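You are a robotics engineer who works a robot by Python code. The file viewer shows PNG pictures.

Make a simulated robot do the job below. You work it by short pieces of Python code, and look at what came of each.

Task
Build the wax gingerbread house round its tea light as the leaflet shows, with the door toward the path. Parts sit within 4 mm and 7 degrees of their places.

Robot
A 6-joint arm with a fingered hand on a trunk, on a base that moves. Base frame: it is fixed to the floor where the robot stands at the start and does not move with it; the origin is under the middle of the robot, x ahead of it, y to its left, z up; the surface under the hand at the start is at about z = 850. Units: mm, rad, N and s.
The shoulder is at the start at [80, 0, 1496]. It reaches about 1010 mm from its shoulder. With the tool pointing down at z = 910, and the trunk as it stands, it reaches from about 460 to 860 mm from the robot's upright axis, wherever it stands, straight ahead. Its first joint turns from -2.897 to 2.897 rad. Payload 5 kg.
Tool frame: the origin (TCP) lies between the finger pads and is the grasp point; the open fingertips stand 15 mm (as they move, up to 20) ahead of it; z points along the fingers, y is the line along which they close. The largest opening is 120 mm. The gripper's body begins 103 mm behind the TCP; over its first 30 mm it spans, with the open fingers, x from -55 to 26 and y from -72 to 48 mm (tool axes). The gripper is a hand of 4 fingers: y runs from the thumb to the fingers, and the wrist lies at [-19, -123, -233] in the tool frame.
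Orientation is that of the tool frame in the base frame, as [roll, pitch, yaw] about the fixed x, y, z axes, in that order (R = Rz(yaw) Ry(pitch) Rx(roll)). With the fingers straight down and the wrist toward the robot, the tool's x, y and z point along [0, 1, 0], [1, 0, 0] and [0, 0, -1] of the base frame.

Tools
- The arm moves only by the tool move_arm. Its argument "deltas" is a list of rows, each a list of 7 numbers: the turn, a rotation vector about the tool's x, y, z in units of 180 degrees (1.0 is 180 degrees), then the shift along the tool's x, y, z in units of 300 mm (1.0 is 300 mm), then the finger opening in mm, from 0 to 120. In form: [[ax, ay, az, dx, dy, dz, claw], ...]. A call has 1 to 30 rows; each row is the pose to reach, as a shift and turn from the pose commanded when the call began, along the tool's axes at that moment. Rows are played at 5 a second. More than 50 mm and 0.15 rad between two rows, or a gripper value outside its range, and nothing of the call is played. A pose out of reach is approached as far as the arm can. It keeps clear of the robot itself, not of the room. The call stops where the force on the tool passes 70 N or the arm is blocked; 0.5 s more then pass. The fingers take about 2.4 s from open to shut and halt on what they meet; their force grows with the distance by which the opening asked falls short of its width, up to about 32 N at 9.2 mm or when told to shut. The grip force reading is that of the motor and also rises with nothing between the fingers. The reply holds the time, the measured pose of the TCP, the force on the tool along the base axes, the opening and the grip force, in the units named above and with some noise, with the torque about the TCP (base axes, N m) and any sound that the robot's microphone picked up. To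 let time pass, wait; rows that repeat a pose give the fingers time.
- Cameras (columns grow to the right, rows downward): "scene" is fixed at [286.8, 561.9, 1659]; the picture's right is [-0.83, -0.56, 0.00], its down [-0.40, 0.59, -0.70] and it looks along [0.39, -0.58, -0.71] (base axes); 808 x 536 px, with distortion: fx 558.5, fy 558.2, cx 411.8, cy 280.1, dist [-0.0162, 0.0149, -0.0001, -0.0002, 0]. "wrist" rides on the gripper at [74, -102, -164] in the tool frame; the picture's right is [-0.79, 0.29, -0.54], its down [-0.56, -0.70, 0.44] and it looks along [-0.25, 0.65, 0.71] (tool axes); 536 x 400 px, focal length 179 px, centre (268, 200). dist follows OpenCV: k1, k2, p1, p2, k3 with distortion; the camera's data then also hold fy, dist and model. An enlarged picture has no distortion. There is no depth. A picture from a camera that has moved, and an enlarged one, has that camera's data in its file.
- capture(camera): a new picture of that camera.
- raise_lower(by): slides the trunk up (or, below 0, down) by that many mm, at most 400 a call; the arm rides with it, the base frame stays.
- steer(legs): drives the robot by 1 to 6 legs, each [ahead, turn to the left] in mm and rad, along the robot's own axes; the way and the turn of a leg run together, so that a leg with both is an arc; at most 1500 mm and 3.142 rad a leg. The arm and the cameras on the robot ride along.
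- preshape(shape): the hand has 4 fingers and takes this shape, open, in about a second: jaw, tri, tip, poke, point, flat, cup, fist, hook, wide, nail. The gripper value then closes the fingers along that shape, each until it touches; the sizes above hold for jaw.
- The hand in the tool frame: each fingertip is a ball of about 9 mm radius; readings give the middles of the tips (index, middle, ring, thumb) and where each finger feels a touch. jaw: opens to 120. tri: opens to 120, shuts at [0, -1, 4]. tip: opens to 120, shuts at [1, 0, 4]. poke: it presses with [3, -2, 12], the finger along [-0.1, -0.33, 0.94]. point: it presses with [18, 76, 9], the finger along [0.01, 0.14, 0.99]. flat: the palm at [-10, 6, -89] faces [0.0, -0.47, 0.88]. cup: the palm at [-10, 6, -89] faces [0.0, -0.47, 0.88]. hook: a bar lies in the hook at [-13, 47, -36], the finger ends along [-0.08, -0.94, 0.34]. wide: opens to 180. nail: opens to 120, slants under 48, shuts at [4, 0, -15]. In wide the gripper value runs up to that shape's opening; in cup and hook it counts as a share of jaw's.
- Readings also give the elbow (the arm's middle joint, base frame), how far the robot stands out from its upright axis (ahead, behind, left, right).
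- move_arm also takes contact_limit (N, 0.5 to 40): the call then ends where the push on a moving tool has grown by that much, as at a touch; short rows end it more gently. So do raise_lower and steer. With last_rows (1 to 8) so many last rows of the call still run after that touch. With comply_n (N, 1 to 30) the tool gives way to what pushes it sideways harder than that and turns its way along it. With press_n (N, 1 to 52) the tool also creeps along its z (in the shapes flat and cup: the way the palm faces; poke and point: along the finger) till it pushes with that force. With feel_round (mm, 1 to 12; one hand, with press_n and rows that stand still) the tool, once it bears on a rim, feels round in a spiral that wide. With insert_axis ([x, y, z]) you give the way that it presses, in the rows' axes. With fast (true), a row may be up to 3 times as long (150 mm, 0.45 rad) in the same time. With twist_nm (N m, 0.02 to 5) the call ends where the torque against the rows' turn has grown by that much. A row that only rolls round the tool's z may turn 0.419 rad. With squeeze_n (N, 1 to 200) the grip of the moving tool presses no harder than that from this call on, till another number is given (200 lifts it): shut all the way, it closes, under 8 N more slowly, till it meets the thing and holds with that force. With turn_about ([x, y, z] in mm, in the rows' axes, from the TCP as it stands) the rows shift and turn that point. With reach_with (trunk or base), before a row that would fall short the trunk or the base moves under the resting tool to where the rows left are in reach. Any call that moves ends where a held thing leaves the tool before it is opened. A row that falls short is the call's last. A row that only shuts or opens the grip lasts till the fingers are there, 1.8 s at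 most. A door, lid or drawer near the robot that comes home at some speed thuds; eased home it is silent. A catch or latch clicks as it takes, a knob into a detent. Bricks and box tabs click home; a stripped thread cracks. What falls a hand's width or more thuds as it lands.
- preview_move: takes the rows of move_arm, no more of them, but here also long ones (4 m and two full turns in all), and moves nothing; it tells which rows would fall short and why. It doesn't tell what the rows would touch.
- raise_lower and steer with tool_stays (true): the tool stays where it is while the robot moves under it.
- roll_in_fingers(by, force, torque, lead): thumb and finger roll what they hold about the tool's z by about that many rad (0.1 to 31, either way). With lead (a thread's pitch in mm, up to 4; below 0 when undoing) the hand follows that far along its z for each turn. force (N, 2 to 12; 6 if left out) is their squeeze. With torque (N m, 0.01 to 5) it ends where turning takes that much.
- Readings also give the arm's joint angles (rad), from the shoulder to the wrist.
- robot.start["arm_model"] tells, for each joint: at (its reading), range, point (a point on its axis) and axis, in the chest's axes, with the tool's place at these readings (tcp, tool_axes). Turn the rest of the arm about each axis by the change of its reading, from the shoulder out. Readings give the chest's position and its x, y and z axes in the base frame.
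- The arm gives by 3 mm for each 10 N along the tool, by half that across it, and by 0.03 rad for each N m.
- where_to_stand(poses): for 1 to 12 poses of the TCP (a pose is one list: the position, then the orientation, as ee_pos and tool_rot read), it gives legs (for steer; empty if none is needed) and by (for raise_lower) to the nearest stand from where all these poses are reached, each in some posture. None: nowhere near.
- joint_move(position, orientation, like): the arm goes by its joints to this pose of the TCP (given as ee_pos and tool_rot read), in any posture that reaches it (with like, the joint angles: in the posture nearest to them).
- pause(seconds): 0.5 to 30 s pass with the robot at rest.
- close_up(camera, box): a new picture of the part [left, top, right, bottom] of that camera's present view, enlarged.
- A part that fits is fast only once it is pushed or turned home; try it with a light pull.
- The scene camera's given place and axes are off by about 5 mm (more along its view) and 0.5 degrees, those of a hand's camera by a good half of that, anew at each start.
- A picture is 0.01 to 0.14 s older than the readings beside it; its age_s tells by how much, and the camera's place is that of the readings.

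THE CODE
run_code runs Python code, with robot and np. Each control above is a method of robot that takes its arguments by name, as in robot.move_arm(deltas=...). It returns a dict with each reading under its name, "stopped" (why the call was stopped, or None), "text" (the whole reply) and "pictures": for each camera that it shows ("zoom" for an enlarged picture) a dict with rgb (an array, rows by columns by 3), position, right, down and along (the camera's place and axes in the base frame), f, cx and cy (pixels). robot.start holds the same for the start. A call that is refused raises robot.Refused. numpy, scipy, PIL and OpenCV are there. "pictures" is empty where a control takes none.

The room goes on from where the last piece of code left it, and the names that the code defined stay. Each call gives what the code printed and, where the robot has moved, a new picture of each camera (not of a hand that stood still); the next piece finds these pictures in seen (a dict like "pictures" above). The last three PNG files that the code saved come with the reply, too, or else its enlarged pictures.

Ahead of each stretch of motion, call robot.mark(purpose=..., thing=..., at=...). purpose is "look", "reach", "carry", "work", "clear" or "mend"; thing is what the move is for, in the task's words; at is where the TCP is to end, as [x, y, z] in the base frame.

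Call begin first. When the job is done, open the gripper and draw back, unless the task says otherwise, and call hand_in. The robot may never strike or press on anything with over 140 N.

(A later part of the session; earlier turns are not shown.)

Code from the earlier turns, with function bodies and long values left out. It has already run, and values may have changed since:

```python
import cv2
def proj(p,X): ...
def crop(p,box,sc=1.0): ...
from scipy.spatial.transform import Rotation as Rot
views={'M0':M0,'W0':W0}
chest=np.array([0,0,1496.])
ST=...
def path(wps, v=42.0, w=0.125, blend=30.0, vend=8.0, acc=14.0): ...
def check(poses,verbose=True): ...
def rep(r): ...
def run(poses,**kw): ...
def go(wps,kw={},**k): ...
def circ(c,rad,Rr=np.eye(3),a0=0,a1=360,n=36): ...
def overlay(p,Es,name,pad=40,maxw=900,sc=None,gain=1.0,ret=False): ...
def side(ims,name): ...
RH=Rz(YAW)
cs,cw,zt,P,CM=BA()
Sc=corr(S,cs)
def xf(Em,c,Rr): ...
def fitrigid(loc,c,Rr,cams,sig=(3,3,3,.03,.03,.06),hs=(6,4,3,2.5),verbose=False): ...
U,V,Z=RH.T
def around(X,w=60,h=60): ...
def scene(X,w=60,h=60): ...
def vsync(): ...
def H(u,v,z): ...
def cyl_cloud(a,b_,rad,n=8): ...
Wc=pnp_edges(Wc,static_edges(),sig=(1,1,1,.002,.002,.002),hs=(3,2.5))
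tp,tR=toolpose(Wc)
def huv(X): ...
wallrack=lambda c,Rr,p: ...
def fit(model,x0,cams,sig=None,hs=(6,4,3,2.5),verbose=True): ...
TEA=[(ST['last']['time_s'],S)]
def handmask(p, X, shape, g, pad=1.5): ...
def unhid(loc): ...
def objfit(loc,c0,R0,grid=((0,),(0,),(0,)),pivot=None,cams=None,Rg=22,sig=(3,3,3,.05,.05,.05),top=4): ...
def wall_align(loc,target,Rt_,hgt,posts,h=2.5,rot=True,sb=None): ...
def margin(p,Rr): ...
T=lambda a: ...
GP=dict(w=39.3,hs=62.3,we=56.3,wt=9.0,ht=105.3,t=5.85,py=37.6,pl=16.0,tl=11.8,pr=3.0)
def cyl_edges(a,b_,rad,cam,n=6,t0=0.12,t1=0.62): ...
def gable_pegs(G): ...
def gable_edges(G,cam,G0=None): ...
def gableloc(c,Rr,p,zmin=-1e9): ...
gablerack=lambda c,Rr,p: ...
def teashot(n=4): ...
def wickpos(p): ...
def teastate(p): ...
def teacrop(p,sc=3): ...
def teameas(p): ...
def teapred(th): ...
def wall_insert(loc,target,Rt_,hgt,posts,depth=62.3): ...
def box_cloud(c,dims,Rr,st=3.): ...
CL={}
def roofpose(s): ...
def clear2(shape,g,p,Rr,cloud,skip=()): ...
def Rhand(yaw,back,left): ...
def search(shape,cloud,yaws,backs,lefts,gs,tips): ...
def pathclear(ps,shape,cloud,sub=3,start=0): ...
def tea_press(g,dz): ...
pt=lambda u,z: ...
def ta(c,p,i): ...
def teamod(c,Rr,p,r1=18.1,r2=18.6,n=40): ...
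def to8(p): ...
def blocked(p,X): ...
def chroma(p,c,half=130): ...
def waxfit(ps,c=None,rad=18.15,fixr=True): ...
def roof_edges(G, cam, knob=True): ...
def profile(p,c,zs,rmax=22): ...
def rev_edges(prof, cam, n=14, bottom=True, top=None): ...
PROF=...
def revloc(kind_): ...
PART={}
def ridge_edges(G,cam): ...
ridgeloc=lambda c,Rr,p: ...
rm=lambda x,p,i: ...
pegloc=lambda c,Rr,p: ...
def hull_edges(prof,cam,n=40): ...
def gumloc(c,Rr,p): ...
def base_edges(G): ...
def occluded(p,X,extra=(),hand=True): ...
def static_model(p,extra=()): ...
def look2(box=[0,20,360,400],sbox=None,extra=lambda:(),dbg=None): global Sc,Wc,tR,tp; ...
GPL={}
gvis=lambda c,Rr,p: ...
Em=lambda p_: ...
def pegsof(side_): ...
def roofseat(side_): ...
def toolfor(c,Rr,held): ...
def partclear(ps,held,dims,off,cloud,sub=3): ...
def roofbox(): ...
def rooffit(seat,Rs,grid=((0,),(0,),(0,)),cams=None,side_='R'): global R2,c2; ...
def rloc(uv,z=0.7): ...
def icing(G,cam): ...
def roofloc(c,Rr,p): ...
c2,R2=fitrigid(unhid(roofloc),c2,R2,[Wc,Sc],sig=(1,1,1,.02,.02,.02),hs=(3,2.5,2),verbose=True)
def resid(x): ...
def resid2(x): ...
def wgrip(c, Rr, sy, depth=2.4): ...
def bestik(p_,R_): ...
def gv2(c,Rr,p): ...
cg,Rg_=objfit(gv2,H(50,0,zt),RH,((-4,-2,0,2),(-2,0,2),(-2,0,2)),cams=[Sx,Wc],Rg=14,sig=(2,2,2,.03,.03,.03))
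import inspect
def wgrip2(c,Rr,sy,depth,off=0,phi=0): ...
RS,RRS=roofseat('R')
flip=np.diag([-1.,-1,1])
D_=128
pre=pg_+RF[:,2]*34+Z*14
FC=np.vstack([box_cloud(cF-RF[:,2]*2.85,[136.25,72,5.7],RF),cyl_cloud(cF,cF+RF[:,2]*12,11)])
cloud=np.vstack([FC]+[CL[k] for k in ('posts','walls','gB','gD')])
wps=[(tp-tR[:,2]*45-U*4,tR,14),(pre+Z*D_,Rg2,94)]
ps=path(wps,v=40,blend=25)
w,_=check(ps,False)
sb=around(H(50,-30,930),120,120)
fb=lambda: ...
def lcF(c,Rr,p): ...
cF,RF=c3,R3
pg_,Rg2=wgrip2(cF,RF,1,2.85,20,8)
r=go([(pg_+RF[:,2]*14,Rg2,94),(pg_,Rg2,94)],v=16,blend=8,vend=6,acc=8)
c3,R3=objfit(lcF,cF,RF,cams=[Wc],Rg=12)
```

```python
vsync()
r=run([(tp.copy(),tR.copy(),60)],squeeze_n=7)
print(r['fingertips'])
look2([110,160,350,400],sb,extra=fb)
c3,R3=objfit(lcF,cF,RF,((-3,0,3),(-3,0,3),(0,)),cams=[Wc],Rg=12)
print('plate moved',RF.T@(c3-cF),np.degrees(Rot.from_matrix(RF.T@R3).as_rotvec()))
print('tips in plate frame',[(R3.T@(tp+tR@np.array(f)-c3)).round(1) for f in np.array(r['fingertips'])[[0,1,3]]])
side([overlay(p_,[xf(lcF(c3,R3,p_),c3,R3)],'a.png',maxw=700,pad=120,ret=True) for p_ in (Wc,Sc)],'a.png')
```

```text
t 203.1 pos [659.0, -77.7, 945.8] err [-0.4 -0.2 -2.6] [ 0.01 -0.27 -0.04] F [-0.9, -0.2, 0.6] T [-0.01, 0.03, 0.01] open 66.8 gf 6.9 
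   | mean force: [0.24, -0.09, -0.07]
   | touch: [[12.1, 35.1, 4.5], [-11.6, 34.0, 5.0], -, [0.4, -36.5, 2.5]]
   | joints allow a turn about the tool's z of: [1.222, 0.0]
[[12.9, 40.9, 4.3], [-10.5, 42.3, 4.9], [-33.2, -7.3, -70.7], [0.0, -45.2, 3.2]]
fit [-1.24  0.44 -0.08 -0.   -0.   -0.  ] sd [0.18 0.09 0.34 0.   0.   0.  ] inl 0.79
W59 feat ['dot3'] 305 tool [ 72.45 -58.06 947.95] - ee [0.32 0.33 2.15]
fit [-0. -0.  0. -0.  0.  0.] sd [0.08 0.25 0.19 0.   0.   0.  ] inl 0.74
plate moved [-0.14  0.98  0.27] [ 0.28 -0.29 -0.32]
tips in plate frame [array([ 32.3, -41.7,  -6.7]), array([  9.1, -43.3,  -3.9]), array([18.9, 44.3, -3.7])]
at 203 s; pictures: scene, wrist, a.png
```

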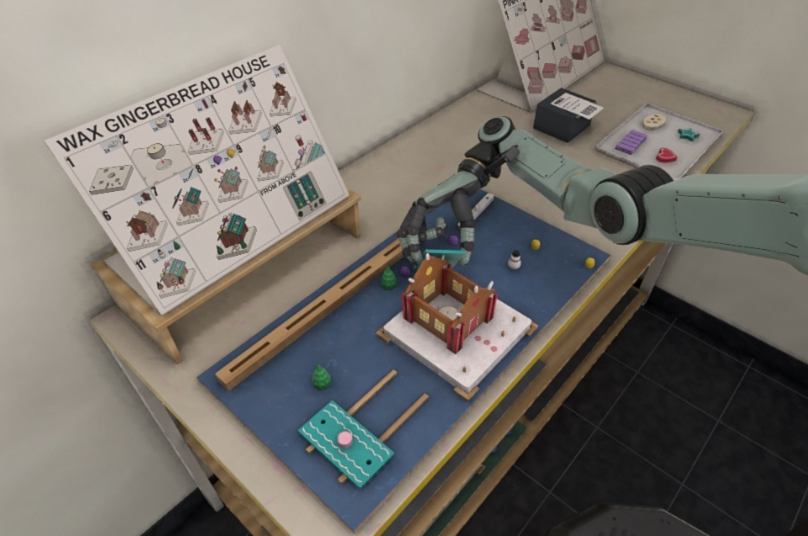

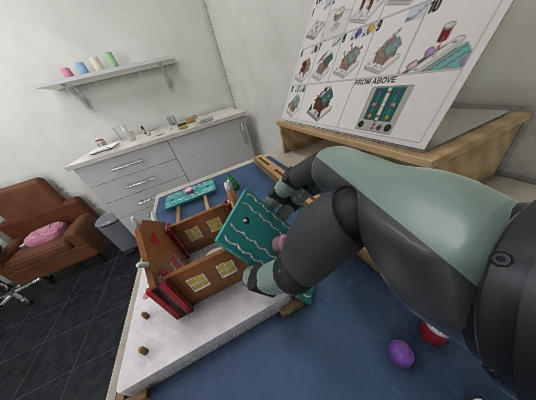

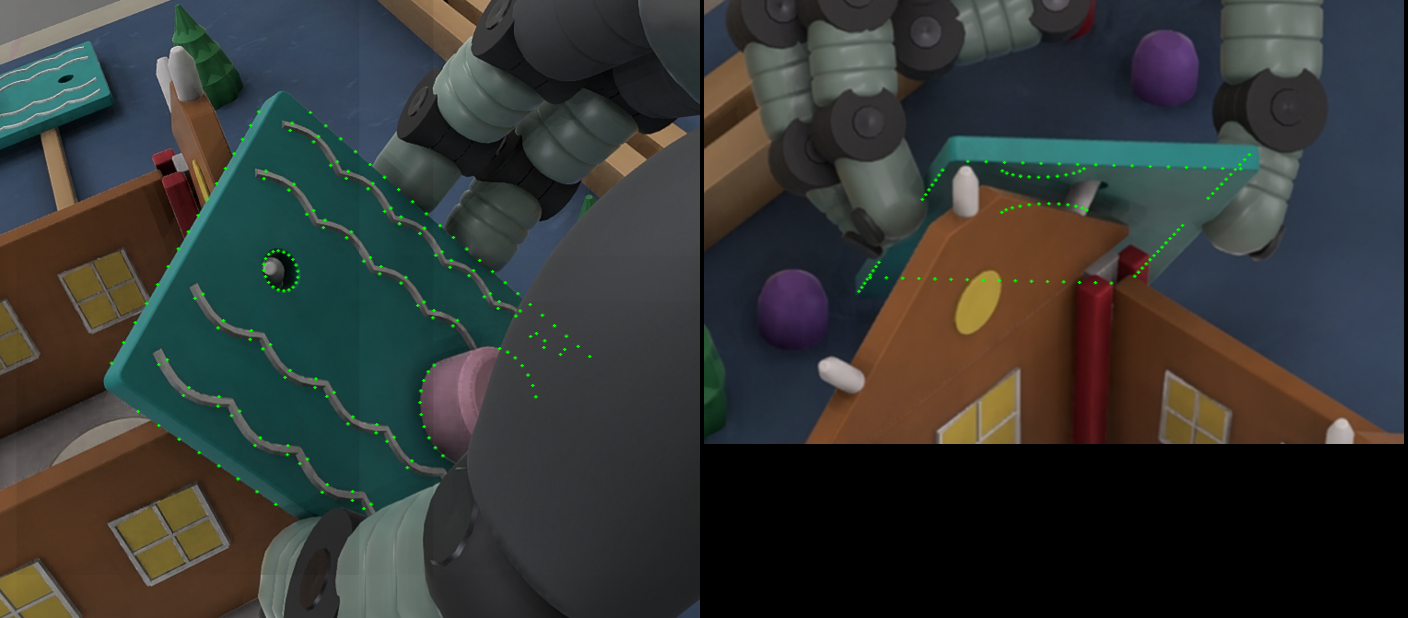

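```python
cF,RF=c3,R3;held=(tR.T@(cF-tp),tR.T@RF)
dpeg=Rg_@gable_pegs(GP)['R'][1];print(RH.T@dpeg)
d=0.75*dpeg+0.25*RF[:,2];d/=np.linalg.norm(d)
vsync()
robot.mark(purpose='mend',thing='roof half leaning behind the house',at=(tp+d*30).tolist())
r=go([(tp+d*30,tR,60)],v=12,vend=3,acc=4)
print(r['fingertips'])
look2([110,160,350,400],sb,extra=roofbox)
c3,R3=objfit(lcF,tp+tR@held[0],tR@held[1],((-3,0,3),(-3,0,3),(0,)),cams=[Wc],Rg=12)
print('slip',tR.T@(c3-tp)-held[0],np.degrees(Rot.from_matrix(held[1].T@tR.T@R3).as_rotvec()))
Gl=lambda p_:xf(gableloc(*GPL['B'],p_),*GPL['B'])
side([overlay(p_,[xf(lcF(c3,R3,p_),c3,R3),Gl(p_)],'a.png',maxw=750,pad=60,ret=True) for p_ in (Wc,Sc)],'a.png')
```

```text
[ 0.05 -0.67  0.74]
t 204.4 pos [661.6, -98.1, 967.4] err [-0.7  0.2 -1.9] [-0.02 -0.34 -0.04] F [-0.3, -0.3, -0.1] T [0.01, -0.03, -0.01] open 67.7 gf 7.2 
   | touch: [[11.6, 34.9, 5.3], [-11.2, 33.7, 5.4], -, [0.3, -36.5, 3.9]]
   | joints allow a turn about the tool's z of: [1.222, 0.0]
[[10.1, 42.9, 4.8], [-10.5, 42.3, 4.9], [-33.2, -5.1, -78.1], [-0.2, -44.6, 3.6]]
fit [-0.47  0.1   0.56 -0.   -0.   -0.  ] sd [0.18 0.1  0.37 0.   0.   0.  ] inl 0.90
W60 feat ['dot3', 'h2f'] 315 tool [ 78.52 -78.12 969.42] - ee [1.17 0.06 2.02]
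fit [ 0.  0. -0. -0. -0.  0.] sd [0.08 0.25 0.19 0.   0.   0.  ] inl 0.69
slip [0.03 0.02 0.41] [-0.16  0.44 -0.2 ]
at 204 s; pictures: scene, wrist, a.png
```

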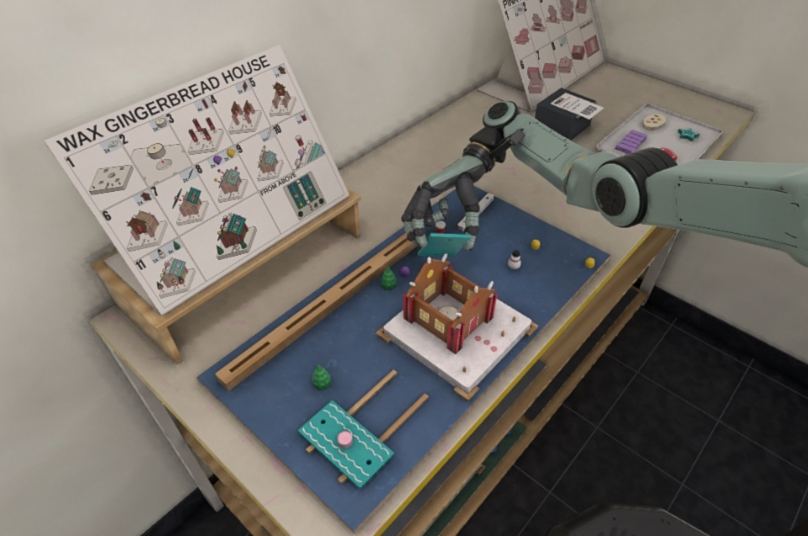

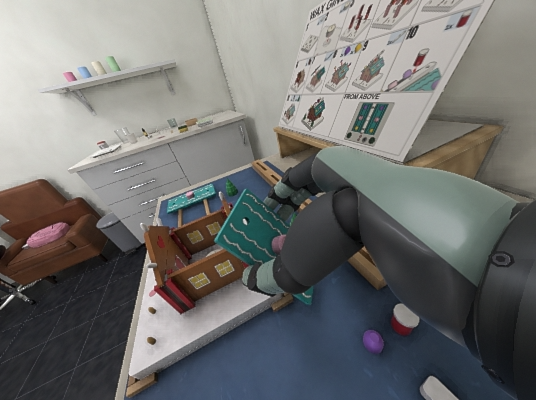

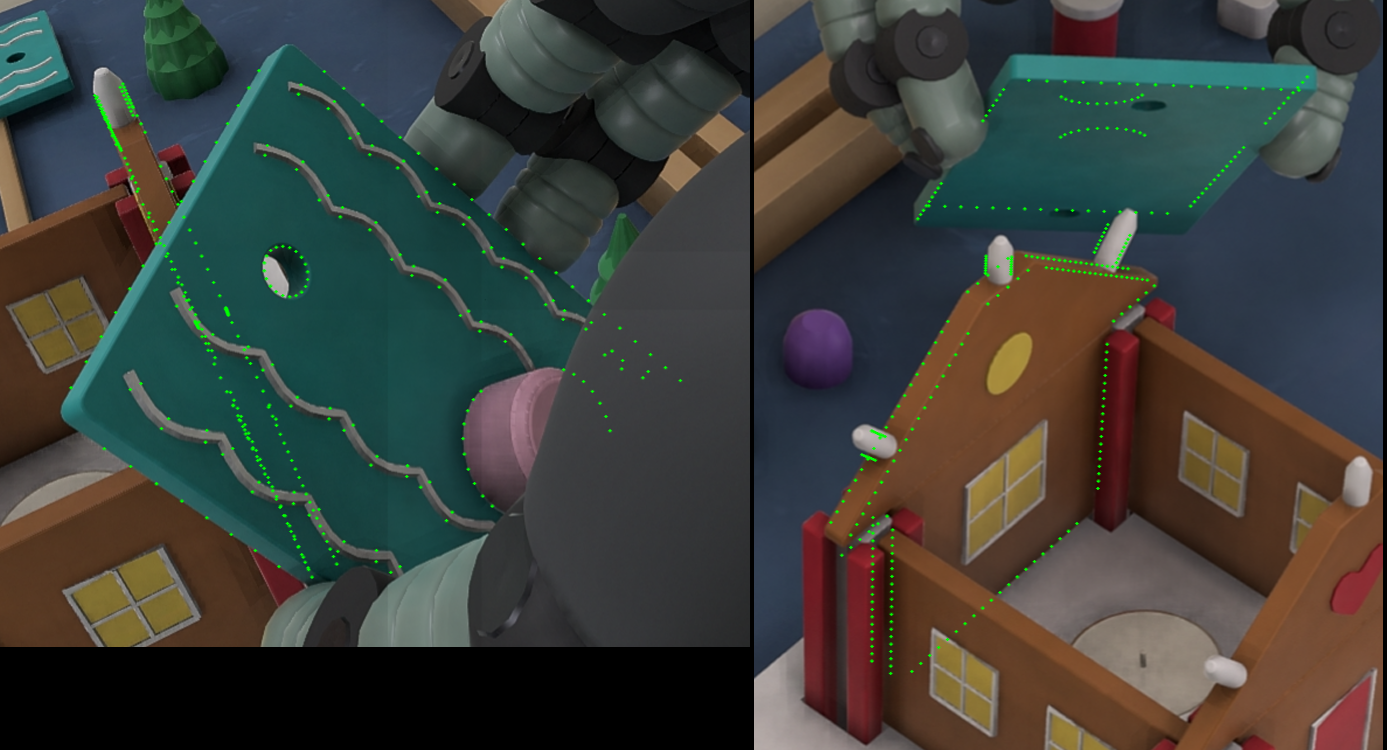

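```python
held=(tR.T@(c3-tp),tR.T@R3)
for k in ('B','D'):
    c_,R_=fitrigid(gvis,*GPL[k],[Sc],sig=(1,1,.5,.01,.02,.02),verbose=True);print(k,huv(c_),np.degrees(Rot.from_matrix(RH.T@R_).as_rotvec()),[huv(c_+R_@(a+d*l)) for a,d,l in gable_pegs(GP).values()])
RRSf=RRS@flip
pp,Rp=toolfor(RS+RRS[:,2]*27,RRSf,held)
UP=170
sav=dict(ST);ch1=chest.copy()
vsync();ST['p']=ST['p']+Z*UP;chest[2]+=UP
ps=path([(pp+RRS[:,2]*22+Z*25,Rp,60),(pp,Rp,60)],v=36,w=0.11,blend=25);w,q=check(ps)
cl=np.vstack([CL[k] for k in ('posts','walls','gB','gD')])
pc=partclear(ps,held,[136.25,72,5.7],[0,0,-2.85],cl);hc=pathclear(ps,'tri',cl);print(pc,hc)
ST.update(sav);chest[:]=ch1
if w<1 and min(pc)>6 and min(hc)>6:
    robot.mark(purpose='carry',thing='roof half',at=pp.tolist())
    vsync();r=robot.raise_lower(by=UP);ST['p']=ST['p']+Z*UP;chest[2]=r['chest position'][2];rep(r)
    if not r['stopped']: r=run(ps);print(r['fingertips'])
```

```text
fit [-0.3  -1.4   0.38 -0.    0.   -0.02] sd [0.41 0.45 0.43 0.   0.   0.  ] inl 0.80
B [ 50.08  -1.48 885.54] [-0.28  0.18  0.04] [array([  50.44,   -0.9 , 1002.29]), array([ 50.34,  47.66, 977.76]), array([ 50.4 , -49.71, 978.24])]
fit [-0.   -0.25  0.07 -0.   -0.   -0.  ] sd [0.36 0.47 0.44 0.   0.   0.  ] inl 0.80
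D [-50.08  -0.37 885.7 ] [-0.18 -0.02 -0.58] [array([ -50.11,    0.  , 1002.45]), array([-49.61,  48.61, 978.  ]), array([-50.6 , -48.75, 978.32])]
rows 14 ikerr 0.00 maxdq 0.12 margin 0.07 [ 0.6   0.46  0.    0.92  1.27 -1.88 -1.96]
[114.3, 108.9, 102.5, 96.2, 89.7, 83.0, 76.3, 69.9, 64.0, 58.7, 51.6, 35.5, 19.8, 12.1] [137.2, 129.5, 120.0, 110.8, 102.2, 94.3, 87.3, 81.7, 77.5, 67.7, 57.2, 39.4, 26.2, 21.0]
t 207.2 pos [664.2, -98.6, 1138.1] err [ 1.4 -0.6 -1.3] [-0.08 -0.24  0.02] F [0.4, -0.3, -0.7] T [-0.01, 0.01, 0.02] open 67.7 gf 7.2 
   | touch: [[10.7, 35.1, 5.2], [-10.1, 33.9, 4.6], -, [0.1, -37.3, 3.7]]
t 210.4 pos [567.1, -64.7, 989.4] err [-1.   1.7 -1.9] [-0.    0.18 -0.02] F [0.6, 0.9, 0.1] T [0.02, 0.04, -0.01] open 67.7 gf 7.2 
   | touch: [[11.8, 35.6, 5.2], [-11.2, 33.3, 5.0], -, [-0.7, -36.9, 3.5]]
   | joints allow a turn about the tool's z of: [3.316, -0.349]
[[10.1, 42.9, 4.8], [-10.5, 42.3, 4.9], [-33.2, -5.1, -78.1], [-0.2, -44.6, 3.6]]
at 210 s; pictures: scene, wrist
```

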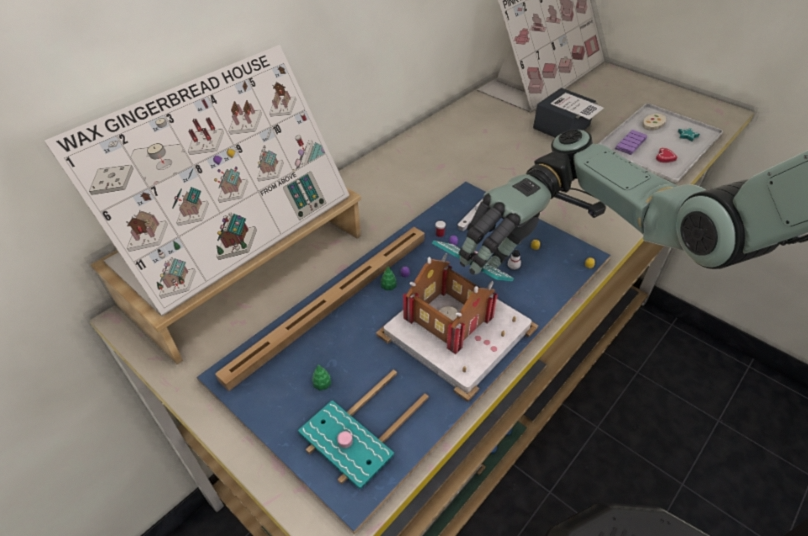

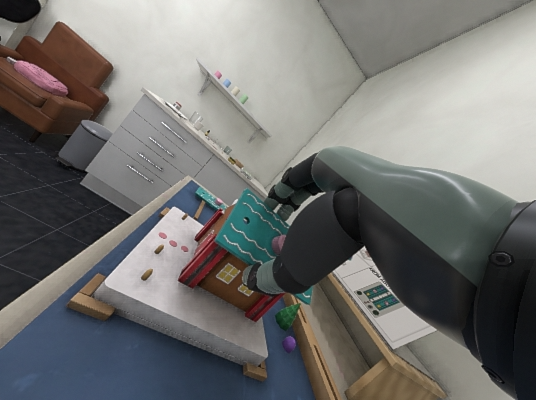

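```python
sb=around(H(0,-20,945),120,120)
look2([70,160,350,400],sb,extra=roofbox,dbg='dbg.png')
for k in ('B','D'):
    c_,R_=fitrigid(gvis,*GPL[k],[Sc],sig=(1,1,.5,.01,.02,.02),verbose=True);print(k,huv(c_),np.degrees(Rot.from_matrix(RH.T@R_).as_rotvec()),[huv(c_+R_@(a+d*l)) for a,d,l in gable_pegs(GP).values()])
    GPL[k]=(c_,R_)
RS,RRS=roofseat('R');RRSf=RRS@flip
rooffit(RS,RRSf,((-2,0,2),(-2,0,2),(0,)))
```

```text
fit [-0.65 -0.03  0.39 -0.   -0.   -0.  ] sd [0.14 0.09 0.15 0.   0.   0.  ] inl 0.84
W61 feat ['dot1', 'dot2', 'dot3'] 461 tool [-20.15 -58.84 989.89] - ee [ 0.28 -1.6   0.49]
fit [-0.4  -1.23  0.36 -0.    0.   -0.02] sd [0.4  0.46 0.44 0.   0.   0.  ] inl 0.86
B [ 49.96  -1.32 885.52] [-0.23  0.05  0.11] [array([  50.07,   -0.86, 1002.27]), array([ 49.95,  47.72, 977.78]), array([ 50.14, -49.64, 978.17])]
fit [-0.14 -0.56  0.18 -0.01  0.   -0.  ] sd [0.35 0.46 0.44 0.   0.   0.  ] inl 0.82
D [-50.18  -0.7  885.81] [-0.4   0.04 -0.57] [array([ -50.09,    0.1 , 1002.56]), array([-49.62,  48.62, 977.93]), array([-50.59, -48.74, 978.6 ])]
peg spacing 100.61209997468005
fit [-0. -0.  0. -0. -0. -0.] sd [0.14 0.29 0.1  0.   0.   0.  ] inl 0.72
in tool [-19.55  -1.24   2.85] slip deg [-0.01 -0.48 -0.21] 
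offset (along, across, normal) [ 0.11  0.99 24.96] rot [-0.04 -1.14  0.01]
at 210 s; pictures: dbg.png, a.png
```

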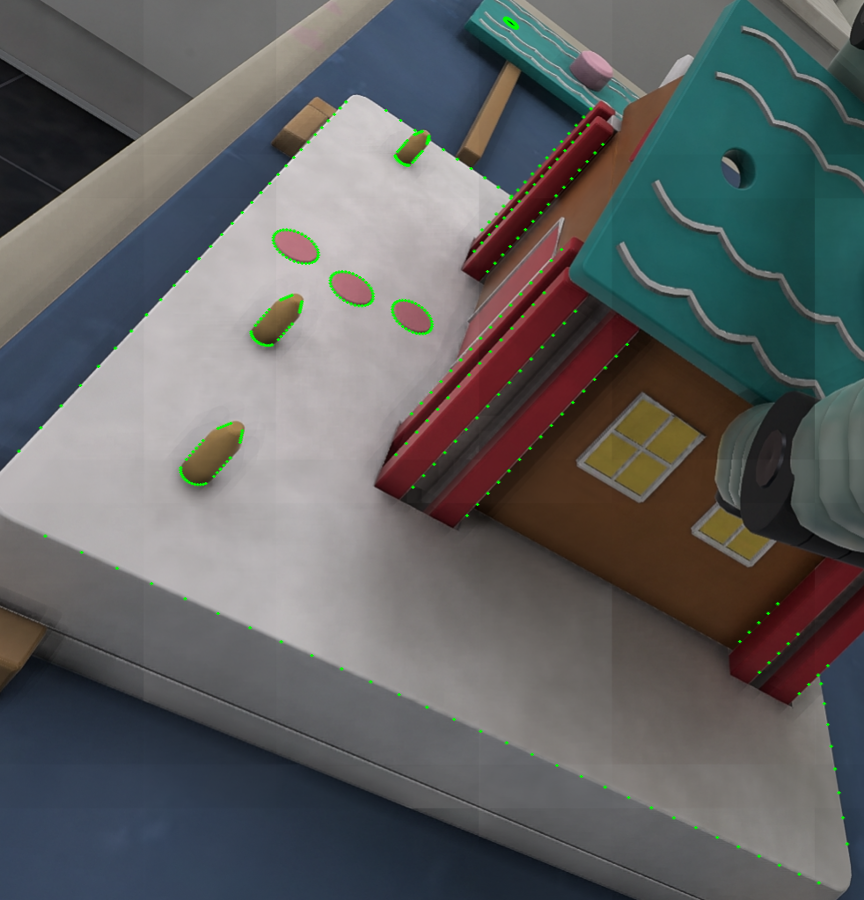

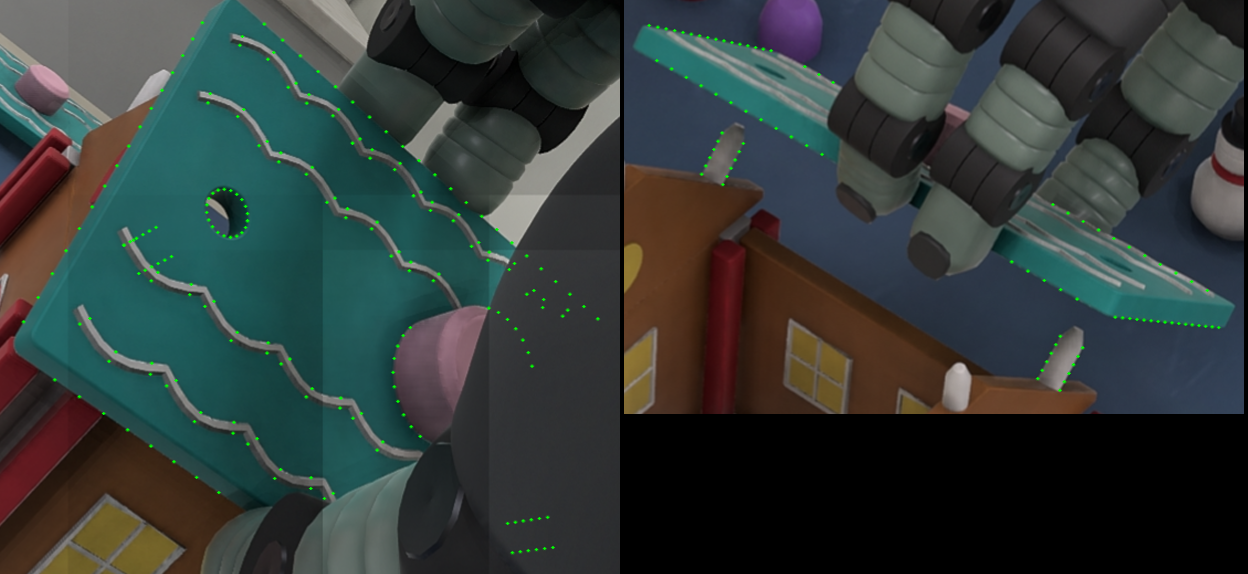

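```python
held=(tR.T@(c2-tp),tR.T@R2)
p1,R1=toolfor(RS+RRS[:,2]*19,RRSf,held);p2,_=toolfor(RS+RRS[:,2]*0.8,RRSf,held)
vsync()
robot.mark(purpose='carry',thing='roof half',at=p2.tolist())
r=go([(p1,R1,60),(p2,R1,60)],kw=dict(contact_limit=4),v=5,blend=3,vend=3,acc=3)
look2([70,160,350,400],sb,extra=roofbox)
rooffit(RS,RRSf,((-2,0,2),(-2,0,2),(0,)))
```

```text
t 211.9 pos [570.0, -49.3, 971.3] err [ 0.3  0.6 -0.4] [-0.17 -0.43 -0.25] F [-0.8, 0.7, -0.1] T [0.03, -0.01, -0.02] open 67.2 gf 6.7 
   | touch: [[11.0, 35.3, 5.2], [-11.5, 34.4, 5.9], -, [0.6, -38.5, 4.0]]
   | joints allow a turn about the tool's z of: [3.491, -0.524]
fit [-0.42 -0.09  0.18 -0.   -0.   -0.  ] sd [0.12 0.08 0.14 0.   0.   0.  ] inl 0.84
W62 feat ['dot1', 'dot2', 'dot3', 'h2f'] 438 tool [-19.33 -42.79 971.11] - ee [ 0.24 -1.18 -0.19]
fit [ 0.  0. -0.  0. -0. -0.] sd [0.15 0.29 0.09 0.   0.   0.  ] inl 0.74
in tool [-19.66  -1.36   3.02] slip deg [ 0.2  -0.11 -0.25] 
offset (along, across, normal) [-0.79  0.85  0.55] rot [ 0.24  0.09 -0.17]
at 212 s; pictures: scene, wrist, a.png
```

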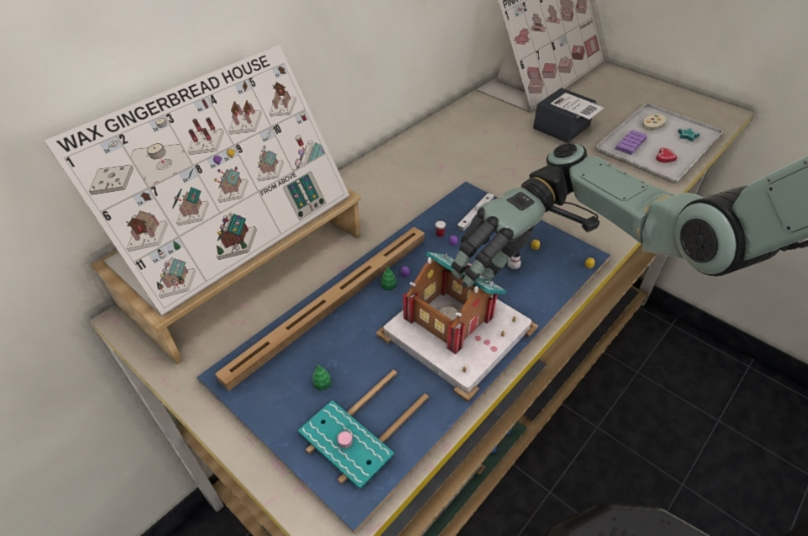

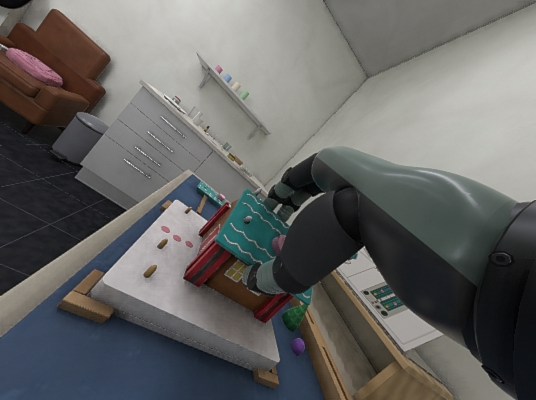

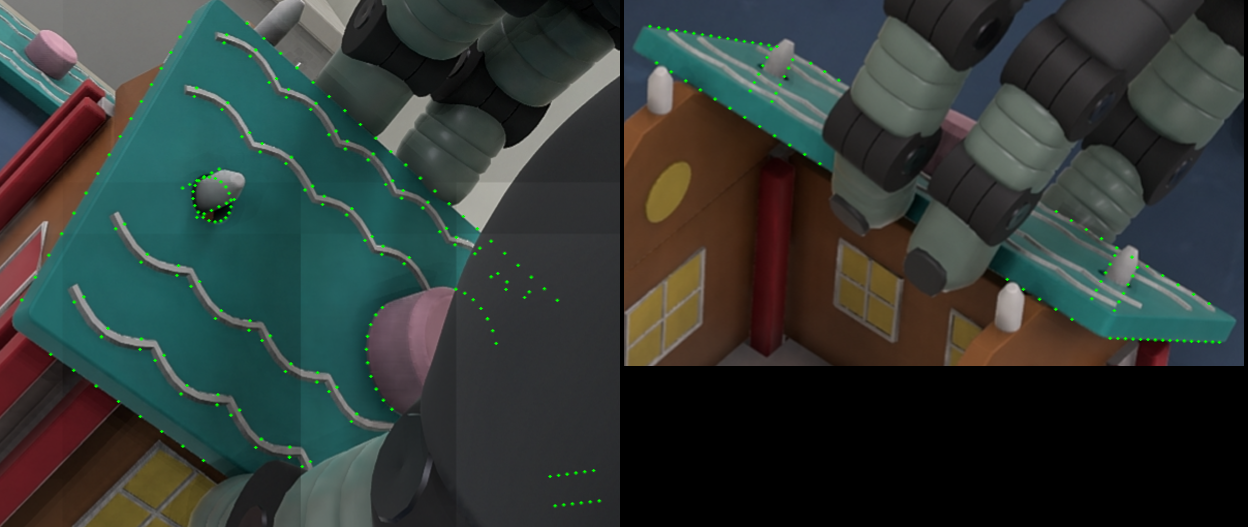

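```python
print(list(views.keys()));print(list(CM.keys()))
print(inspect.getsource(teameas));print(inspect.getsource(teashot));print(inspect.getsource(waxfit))
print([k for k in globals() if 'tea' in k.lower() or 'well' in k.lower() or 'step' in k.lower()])
ims=[]
for k in list(CM.keys())[:10]:
    p_=CM[k]
    if 'rgb' not in p_: continue
    u=proj(p_,H(0,0,zt))[0];dd=np.linalg.norm(p_['position']-H(0,0,zt));rr=p_['f']*32/dd
    if not(rr<u[0]<p_['rgb'].shape[1]-rr and rr<u[1]<p_['rgb'].shape[0]-rr): continue
    q=crop(p_,[u[0]-rr,u[1]-rr,u[0]+rr,u[1]+rr],200/rr);im=q['rgb'].astype(np.uint8).copy();cv2.putText(im,k,(5,20),0,0.7,(255,0,0),2);ims.append(im)
print(len(ims));side(ims[:4],'a.png')
if len(ims)>4: side(ims[4:8],'b.png')
```

```text
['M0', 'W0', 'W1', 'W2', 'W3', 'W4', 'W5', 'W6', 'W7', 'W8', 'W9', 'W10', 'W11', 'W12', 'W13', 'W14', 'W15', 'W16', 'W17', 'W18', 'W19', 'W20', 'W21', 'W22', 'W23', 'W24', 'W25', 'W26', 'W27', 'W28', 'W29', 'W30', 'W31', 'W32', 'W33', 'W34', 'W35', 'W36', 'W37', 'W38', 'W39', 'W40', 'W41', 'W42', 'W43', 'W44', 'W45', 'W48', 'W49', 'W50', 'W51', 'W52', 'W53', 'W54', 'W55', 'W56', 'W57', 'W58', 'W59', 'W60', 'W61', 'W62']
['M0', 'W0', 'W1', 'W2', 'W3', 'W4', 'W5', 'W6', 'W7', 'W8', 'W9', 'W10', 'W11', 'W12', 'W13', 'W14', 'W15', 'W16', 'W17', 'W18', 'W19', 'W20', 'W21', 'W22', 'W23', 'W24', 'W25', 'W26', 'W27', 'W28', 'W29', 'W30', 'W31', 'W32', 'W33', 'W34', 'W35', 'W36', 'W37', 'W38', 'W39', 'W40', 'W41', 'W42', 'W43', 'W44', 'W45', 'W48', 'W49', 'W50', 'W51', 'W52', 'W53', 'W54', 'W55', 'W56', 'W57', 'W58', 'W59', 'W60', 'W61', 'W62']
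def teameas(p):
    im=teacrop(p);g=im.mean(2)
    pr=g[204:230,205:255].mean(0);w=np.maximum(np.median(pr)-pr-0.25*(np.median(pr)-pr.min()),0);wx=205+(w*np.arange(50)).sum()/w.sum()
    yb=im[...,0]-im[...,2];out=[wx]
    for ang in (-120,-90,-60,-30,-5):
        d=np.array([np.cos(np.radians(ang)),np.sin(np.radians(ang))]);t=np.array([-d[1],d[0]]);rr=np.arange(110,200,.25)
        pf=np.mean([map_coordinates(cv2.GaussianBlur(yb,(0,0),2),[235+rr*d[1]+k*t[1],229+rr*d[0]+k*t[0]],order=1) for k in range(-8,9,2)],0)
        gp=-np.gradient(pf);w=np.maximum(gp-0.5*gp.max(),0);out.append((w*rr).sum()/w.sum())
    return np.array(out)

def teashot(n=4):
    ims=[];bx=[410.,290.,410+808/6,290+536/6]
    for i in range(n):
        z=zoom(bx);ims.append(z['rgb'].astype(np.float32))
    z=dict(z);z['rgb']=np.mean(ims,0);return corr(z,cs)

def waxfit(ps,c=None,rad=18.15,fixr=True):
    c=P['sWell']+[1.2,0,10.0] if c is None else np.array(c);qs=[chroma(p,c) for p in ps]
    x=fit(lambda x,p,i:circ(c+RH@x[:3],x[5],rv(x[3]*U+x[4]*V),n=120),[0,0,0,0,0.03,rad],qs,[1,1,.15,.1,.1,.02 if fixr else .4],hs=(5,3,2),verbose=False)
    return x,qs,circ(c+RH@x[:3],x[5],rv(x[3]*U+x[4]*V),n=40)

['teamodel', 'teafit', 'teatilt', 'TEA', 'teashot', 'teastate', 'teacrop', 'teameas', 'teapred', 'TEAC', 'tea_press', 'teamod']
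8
at 212 s; pictures: a.png, b.png
```

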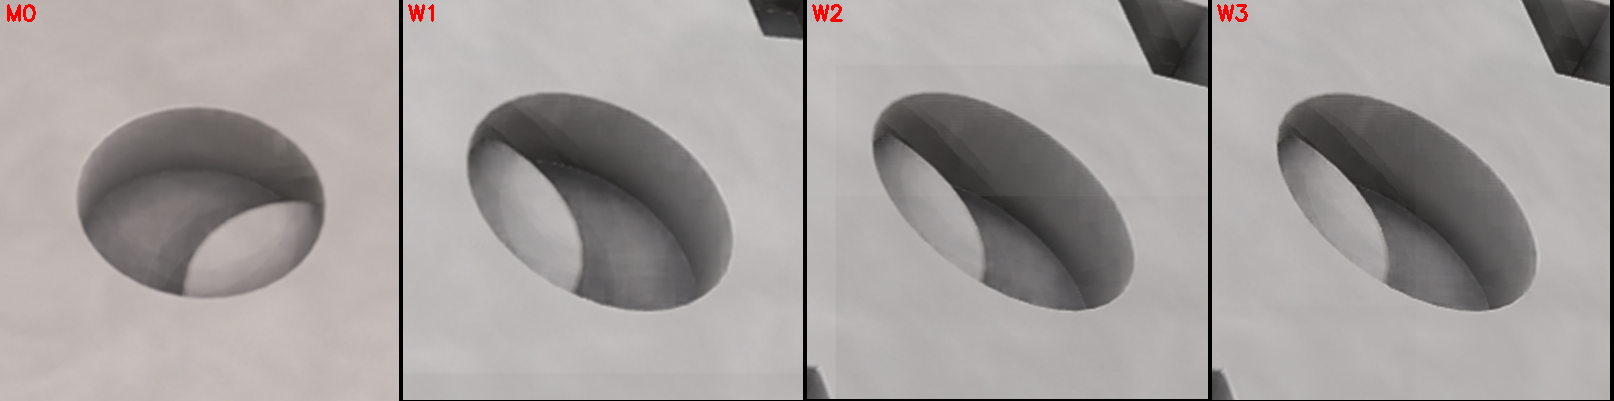

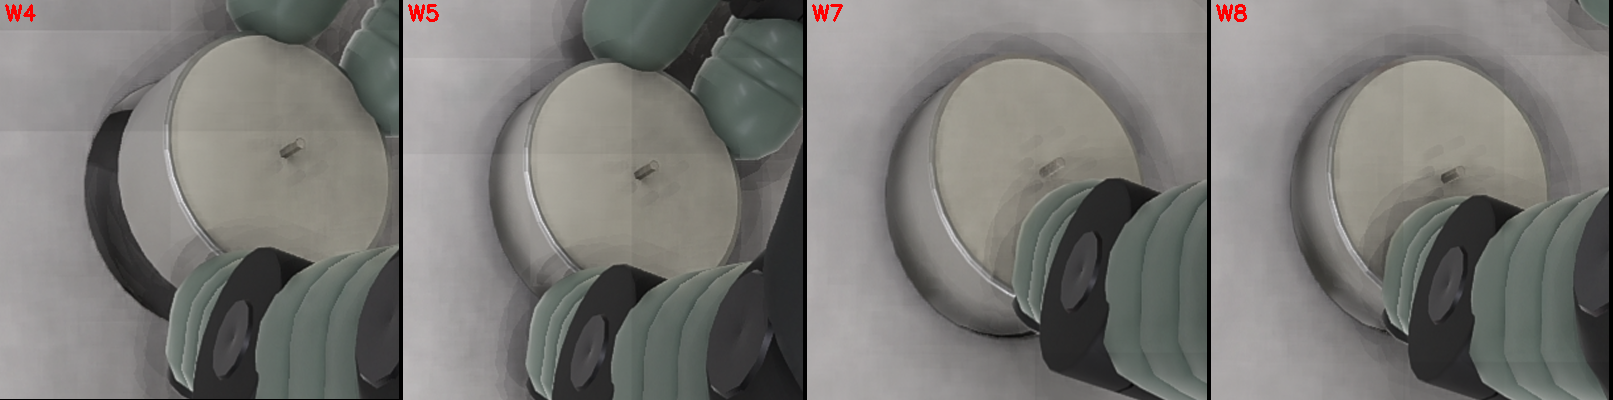

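```python
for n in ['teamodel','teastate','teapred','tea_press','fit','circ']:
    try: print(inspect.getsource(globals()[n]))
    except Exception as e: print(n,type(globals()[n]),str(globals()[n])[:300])
print(TEA if len(str(TEA))<500 else '')
ps_=[CM[k] for k in ('M0','W1','W2','W3')]
c0=H(0,0,zt)
xw=fit(lambda x,p,i:circ(c0+RH@[x[0],x[1],x[2]],x[3],np.eye(3),n=120),[0,0,0,20.2],ps_,[1,1,.3,1],hs=(5,3,2),verbose=True);print('well',xw)
def dm(x,p,i):
    E=circ(c0+RH@[x[0],x[1],x[2]],x[3],np.eye(3),n=400)
    Xh=(E[:,:3]-c0)@RH;cam=p['position'];t=(zt-E[:,2])/(cam[2]-E[:,2]);Y=(E[:,:3]+(cam-E[:,:3])*t[:,None]-c0)@RH
    return E[(np.hypot(Xh[:,0],Xh[:,1])<19)&(np.hypot(Y[:,0],Y[:,1])<19)]
for x0 in ([-21.5,0,-5.6,18],[-21.5,0,-5.6,19],[-21.5,0,-5.6,20.2]):
    xd=fit(dm,x0,ps_,[3,1,1,3],hs=(9,5,3,2),verbose=True);print('disc',xd,'edge u',xd[0]+xd[3])
side([overlay(p_,[dm(xd,p_,0),circ(c0+RH@xw[:3],xw[3],np.eye(3),n=60)],'a.png',maxw=420,pad=10,ret=True) for p_ in ps_],'a.png')
```

```text
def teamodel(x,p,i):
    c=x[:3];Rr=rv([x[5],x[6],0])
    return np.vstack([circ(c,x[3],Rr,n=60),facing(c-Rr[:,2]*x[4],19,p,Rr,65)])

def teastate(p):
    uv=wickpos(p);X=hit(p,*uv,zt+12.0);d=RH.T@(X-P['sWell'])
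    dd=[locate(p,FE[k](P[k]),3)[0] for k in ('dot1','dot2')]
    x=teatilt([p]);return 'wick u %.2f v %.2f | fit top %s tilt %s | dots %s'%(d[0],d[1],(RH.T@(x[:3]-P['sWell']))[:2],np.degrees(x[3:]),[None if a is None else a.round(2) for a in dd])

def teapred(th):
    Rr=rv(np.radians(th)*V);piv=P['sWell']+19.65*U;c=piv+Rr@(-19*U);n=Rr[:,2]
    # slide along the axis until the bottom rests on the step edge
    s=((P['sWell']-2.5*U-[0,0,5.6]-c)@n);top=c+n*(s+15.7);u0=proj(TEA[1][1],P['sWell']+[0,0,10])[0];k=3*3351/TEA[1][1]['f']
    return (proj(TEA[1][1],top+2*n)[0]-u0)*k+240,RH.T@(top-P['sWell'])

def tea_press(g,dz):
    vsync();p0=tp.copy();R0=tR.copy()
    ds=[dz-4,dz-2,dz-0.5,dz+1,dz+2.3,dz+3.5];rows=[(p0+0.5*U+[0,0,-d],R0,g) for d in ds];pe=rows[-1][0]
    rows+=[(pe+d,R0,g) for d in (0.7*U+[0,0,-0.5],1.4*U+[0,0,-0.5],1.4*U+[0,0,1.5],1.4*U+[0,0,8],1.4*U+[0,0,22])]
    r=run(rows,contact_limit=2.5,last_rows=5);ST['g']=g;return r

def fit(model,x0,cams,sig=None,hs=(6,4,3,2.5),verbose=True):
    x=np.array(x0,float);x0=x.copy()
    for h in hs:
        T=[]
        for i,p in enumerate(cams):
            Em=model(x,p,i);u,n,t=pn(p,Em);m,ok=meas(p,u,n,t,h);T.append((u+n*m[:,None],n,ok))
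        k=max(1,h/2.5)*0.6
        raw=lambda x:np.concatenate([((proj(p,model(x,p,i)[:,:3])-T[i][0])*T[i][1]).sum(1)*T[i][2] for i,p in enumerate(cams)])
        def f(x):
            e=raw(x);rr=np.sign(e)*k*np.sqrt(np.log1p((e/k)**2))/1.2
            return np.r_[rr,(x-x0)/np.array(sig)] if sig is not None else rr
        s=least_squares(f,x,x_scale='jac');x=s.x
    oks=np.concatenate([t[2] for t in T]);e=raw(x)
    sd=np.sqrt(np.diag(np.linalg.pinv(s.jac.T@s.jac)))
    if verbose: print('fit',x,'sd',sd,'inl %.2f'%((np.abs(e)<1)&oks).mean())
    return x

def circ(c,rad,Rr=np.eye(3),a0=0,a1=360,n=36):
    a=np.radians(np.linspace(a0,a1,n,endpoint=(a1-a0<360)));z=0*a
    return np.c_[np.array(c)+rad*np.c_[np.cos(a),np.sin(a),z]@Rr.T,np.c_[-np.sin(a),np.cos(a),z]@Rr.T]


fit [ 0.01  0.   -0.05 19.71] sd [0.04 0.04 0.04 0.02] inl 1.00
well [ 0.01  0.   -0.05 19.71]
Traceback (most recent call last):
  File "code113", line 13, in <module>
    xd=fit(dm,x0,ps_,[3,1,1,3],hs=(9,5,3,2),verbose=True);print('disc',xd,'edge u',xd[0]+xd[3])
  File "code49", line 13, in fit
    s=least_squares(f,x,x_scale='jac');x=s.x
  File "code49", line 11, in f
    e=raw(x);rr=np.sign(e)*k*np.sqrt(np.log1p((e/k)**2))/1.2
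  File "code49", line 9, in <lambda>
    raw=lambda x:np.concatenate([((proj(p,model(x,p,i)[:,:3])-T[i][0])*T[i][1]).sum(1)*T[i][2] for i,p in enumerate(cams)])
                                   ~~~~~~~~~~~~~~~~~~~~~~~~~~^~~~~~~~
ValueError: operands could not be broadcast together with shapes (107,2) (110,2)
at 212 s; pictures: none, as the robot has not moved
```

```python
def dm0(x,p):
    E=circ(c0+RH@[x[0],x[1],x[2]],x[3],np.eye(3),n=400)
    Xh=(E[:,:3]-c0)@RH;cam=p['position'];t=(zt-E[:,2])/(cam[2]-E[:,2]);Y=(E[:,:3]+(cam-E[:,:3])*t[:,None]-c0)@RH
    return E,(np.hypot(Xh[:,0],Xh[:,1])<18.5)&(np.hypot(Y[:,0],Y[:,1])<18.5)
for x0 in ([-21.5,0,-5.6,18],[-21.5,0,-5.6,19],[-21.5,0,-5.6,20.2]):
    ms=[dm0(x0,p_)[1] for p_ in ps_]
    dm=lambda x,p,i:dm0(x,p)[0][ms[i]]
    xd=fit(dm,x0,ps_,[3,1,1,3],hs=(9,5,3,2),verbose=True);print('disc',xd,'edge u',xd[0]+xd[3])
side([overlay(p_,[dm(xd,p_,i)[::3],circ(c0+RH@xw[:3],xw[3],np.eye(3),n=60)],'a.png',maxw=420,pad=10,ret=True) for i,p_ in enumerate(ps_)],'a.png')
```

```text
fit [-21.62   0.04  -5.62  18.97] sd [0.23 0.06 0.07 0.22] inl 0.99
disc [-21.62   0.04  -5.62  18.97] edge u -2.6455327283626886
fit [-21.64   0.04  -5.62  18.99] sd [0.24 0.06 0.07 0.23] inl 1.00
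disc [-21.64   0.04  -5.62  18.99] edge u -2.6489151444777086
fit [-21.68   0.04  -5.62  19.03] sd [0.24 0.06 0.07 0.23] inl 1.00
disc [-21.68   0.04  -5.62  19.03] edge u -2.653706624060753
at 212 s; pictures: a.png
```

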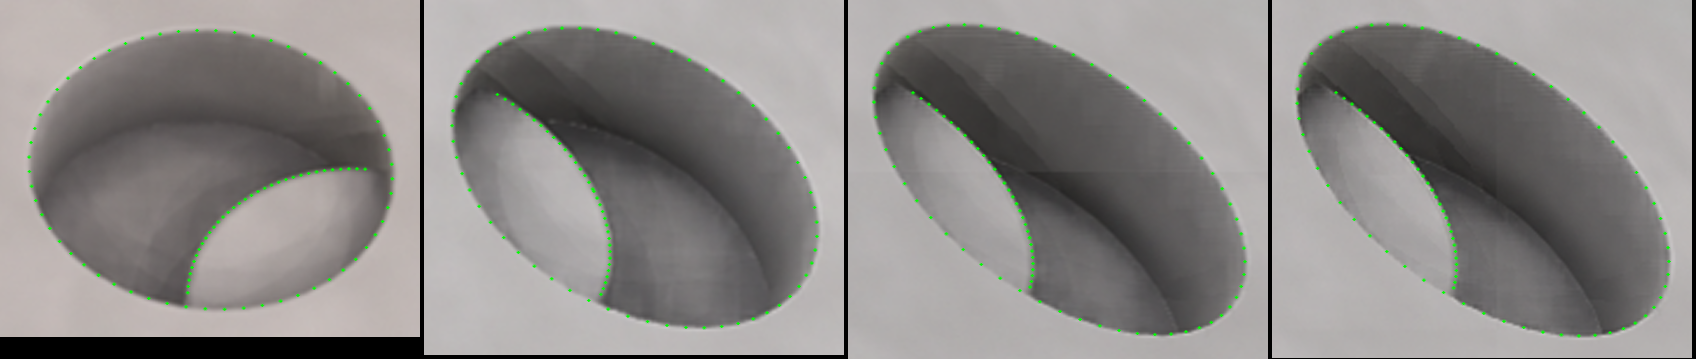

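```python
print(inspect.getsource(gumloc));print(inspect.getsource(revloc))
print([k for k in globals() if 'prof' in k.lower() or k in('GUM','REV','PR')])
print(PART)
ims=[]
for k in ('W57','W58','W60','W61','W62'):
    p_=CM[k]
    for nm in ('pu2','pu1'):
        X=PART[nm]+Z*8
        if (X-p_['position'])@p_['along']<30: continue
        u=proj(p_,X)[0];dd=np.linalg.norm(p_['position']-X);rr=p_['f']*22/dd
        if not(rr<u[0]<p_['rgb'].shape[1]-rr and rr<u[1]<p_['rgb'].shape[0]-rr): continue
        q=crop(p_,[u[0]-rr,u[1]-rr,u[0]+rr,u[1]+rr],200/rr);im=np.clip(q['rgb']*1.6,0,255).astype(np.uint8).copy();cv2.putText(im,k+nm,(5,20),0,0.7,(255,0,0),2);ims.append(im)
for nm in ('y1','y2','pu2'):
    p_=scene(PART[nm]+Z*8,24,24);im=cv2.resize(np.clip(p_['rgb']*1.5,0,255).astype(np.uint8),(400,400),interpolation=cv2.INTER_CUBIC);ims.append(im)
print(len(ims));side(ims[:4],'a.png')
if len(ims)>4: side(ims[4:8],'b.png')
```

```text
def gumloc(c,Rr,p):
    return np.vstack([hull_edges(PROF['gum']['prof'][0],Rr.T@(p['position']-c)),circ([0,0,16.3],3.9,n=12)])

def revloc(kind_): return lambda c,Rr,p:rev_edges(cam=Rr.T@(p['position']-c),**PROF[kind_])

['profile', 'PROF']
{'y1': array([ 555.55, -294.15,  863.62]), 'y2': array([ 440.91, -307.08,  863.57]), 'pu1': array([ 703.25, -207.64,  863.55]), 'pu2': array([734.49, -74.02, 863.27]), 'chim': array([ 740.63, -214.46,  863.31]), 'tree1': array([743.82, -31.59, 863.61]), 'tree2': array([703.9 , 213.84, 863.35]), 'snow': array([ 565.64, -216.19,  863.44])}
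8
at 212 s; pictures: a.png, b.png
```

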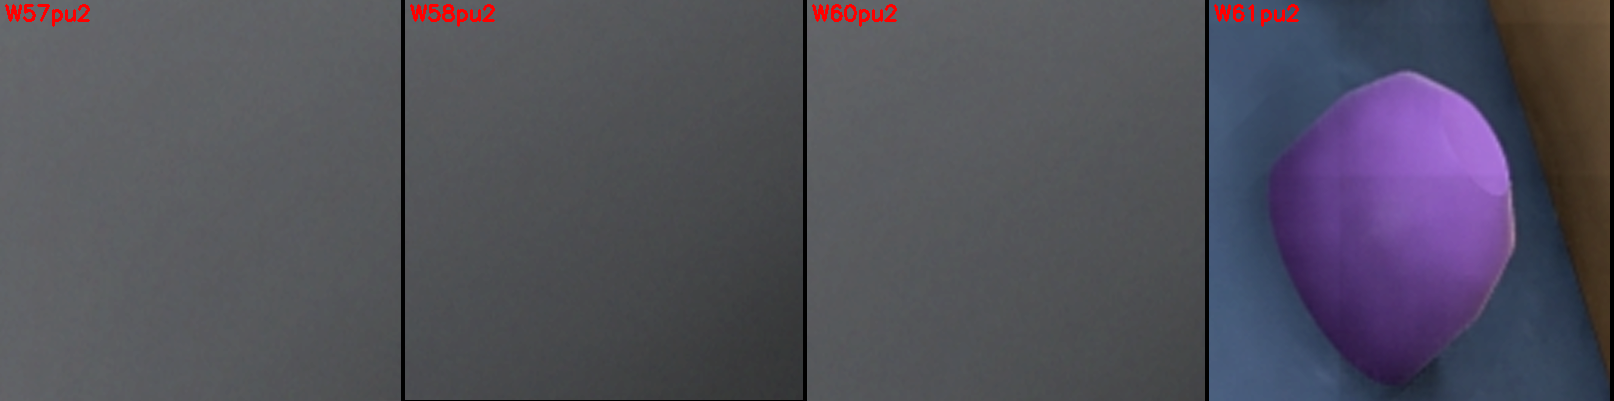

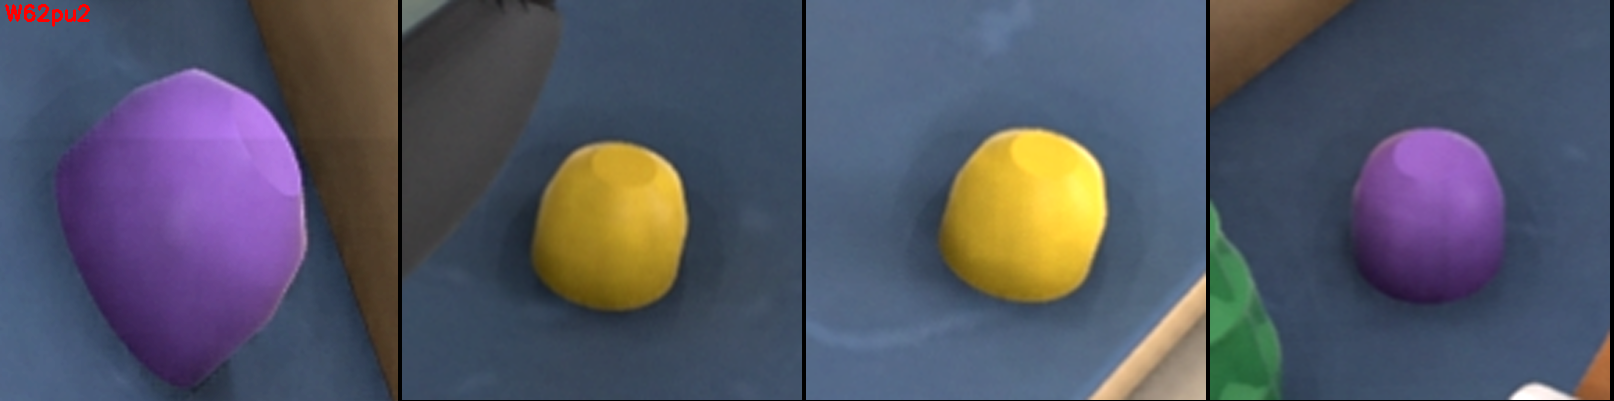

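```python
print(PROF)
print(robot.start.keys())
print(robot.start['text'][:3000] if 'text' in robot.start else '')
```

```text
{'gum': {'prof': [[(0, 9.0), (3, 9.1), (7, 8.8), (10, 8.1), (13, 6.7), (15, 5.3), (16.3, 4.0)]], 'n': 16}, 'chim': {'prof': [[(0, 8.9), (17, 8.9)]], 'n': 10, 'top': (28.3, 10.2)}, 'tree': {'prof': [[(0, 15.6), (11, 14.8)], [(13, 14.2), (23, 11.3)], [(25, 10.6), (33, 7.9)], [(37, 5.9), (49.5, 1.0)]], 'n': 6, 'bottom': False}, 'snow': {'prof': [[(2, 9.5), (5, 11.7), (8, 12.7), (11, 12.8), (14, 12.2), (17, 10.8), (20, 8.5)]], 'n': 14, 'bottom': False, 'top': (40.6, 5.0)}}
dict_keys(['stopped', 'text', 'time_s', 'ee_pos', 'tool_rot', 'force', 'wrist_torque', 'opening', 'grasp_force', 'shape', 'fingertips', 'joint angles', 'elbow', 'trunk travel left (down, up)', 'robot x, y, heading', 'stands out', 'chest position', 'chest axes', 'pictures', 'arm_model'])
time_s: 0.0
ee_pos: [499.8, -512.0, 1166.0]
tool_rot: [3.141, -0.001, 1.572]
force: [1.0, 0.5, -0.1]
wrist_torque: [0.0, 0.0, -0.01]
opening: 119.6
grasp_force: 0.1
shape: jaw
fingertips: [[7.9, 68.1, 3.1], [-13.8, 68.5, 5.1], [-36.0, 68.7, 0.3], [0.2, -69.5, 1.9]]
joint angles: [1.061, 0.768, 0.0, 1.433, 0.571, -1.806, -0.812]
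elbow: [233.6, -274.8, 1231.5]
trunk travel left (down, up): [-775.0, 65.0]
robot x, y, heading: [-0.6, -2.1, 0.0]
stands out: [591.0, 296.0, 338.0, 586.0]
chest position: [-1.0, -0.5, 1496.0]
chest axes: [[1.0, 0.0, -0.0001], [0.0, 1.0, 0.0002], [0.0001, -0.0002, 1.0]]
at 212 s; pictures: none, as the robot has not moved
```

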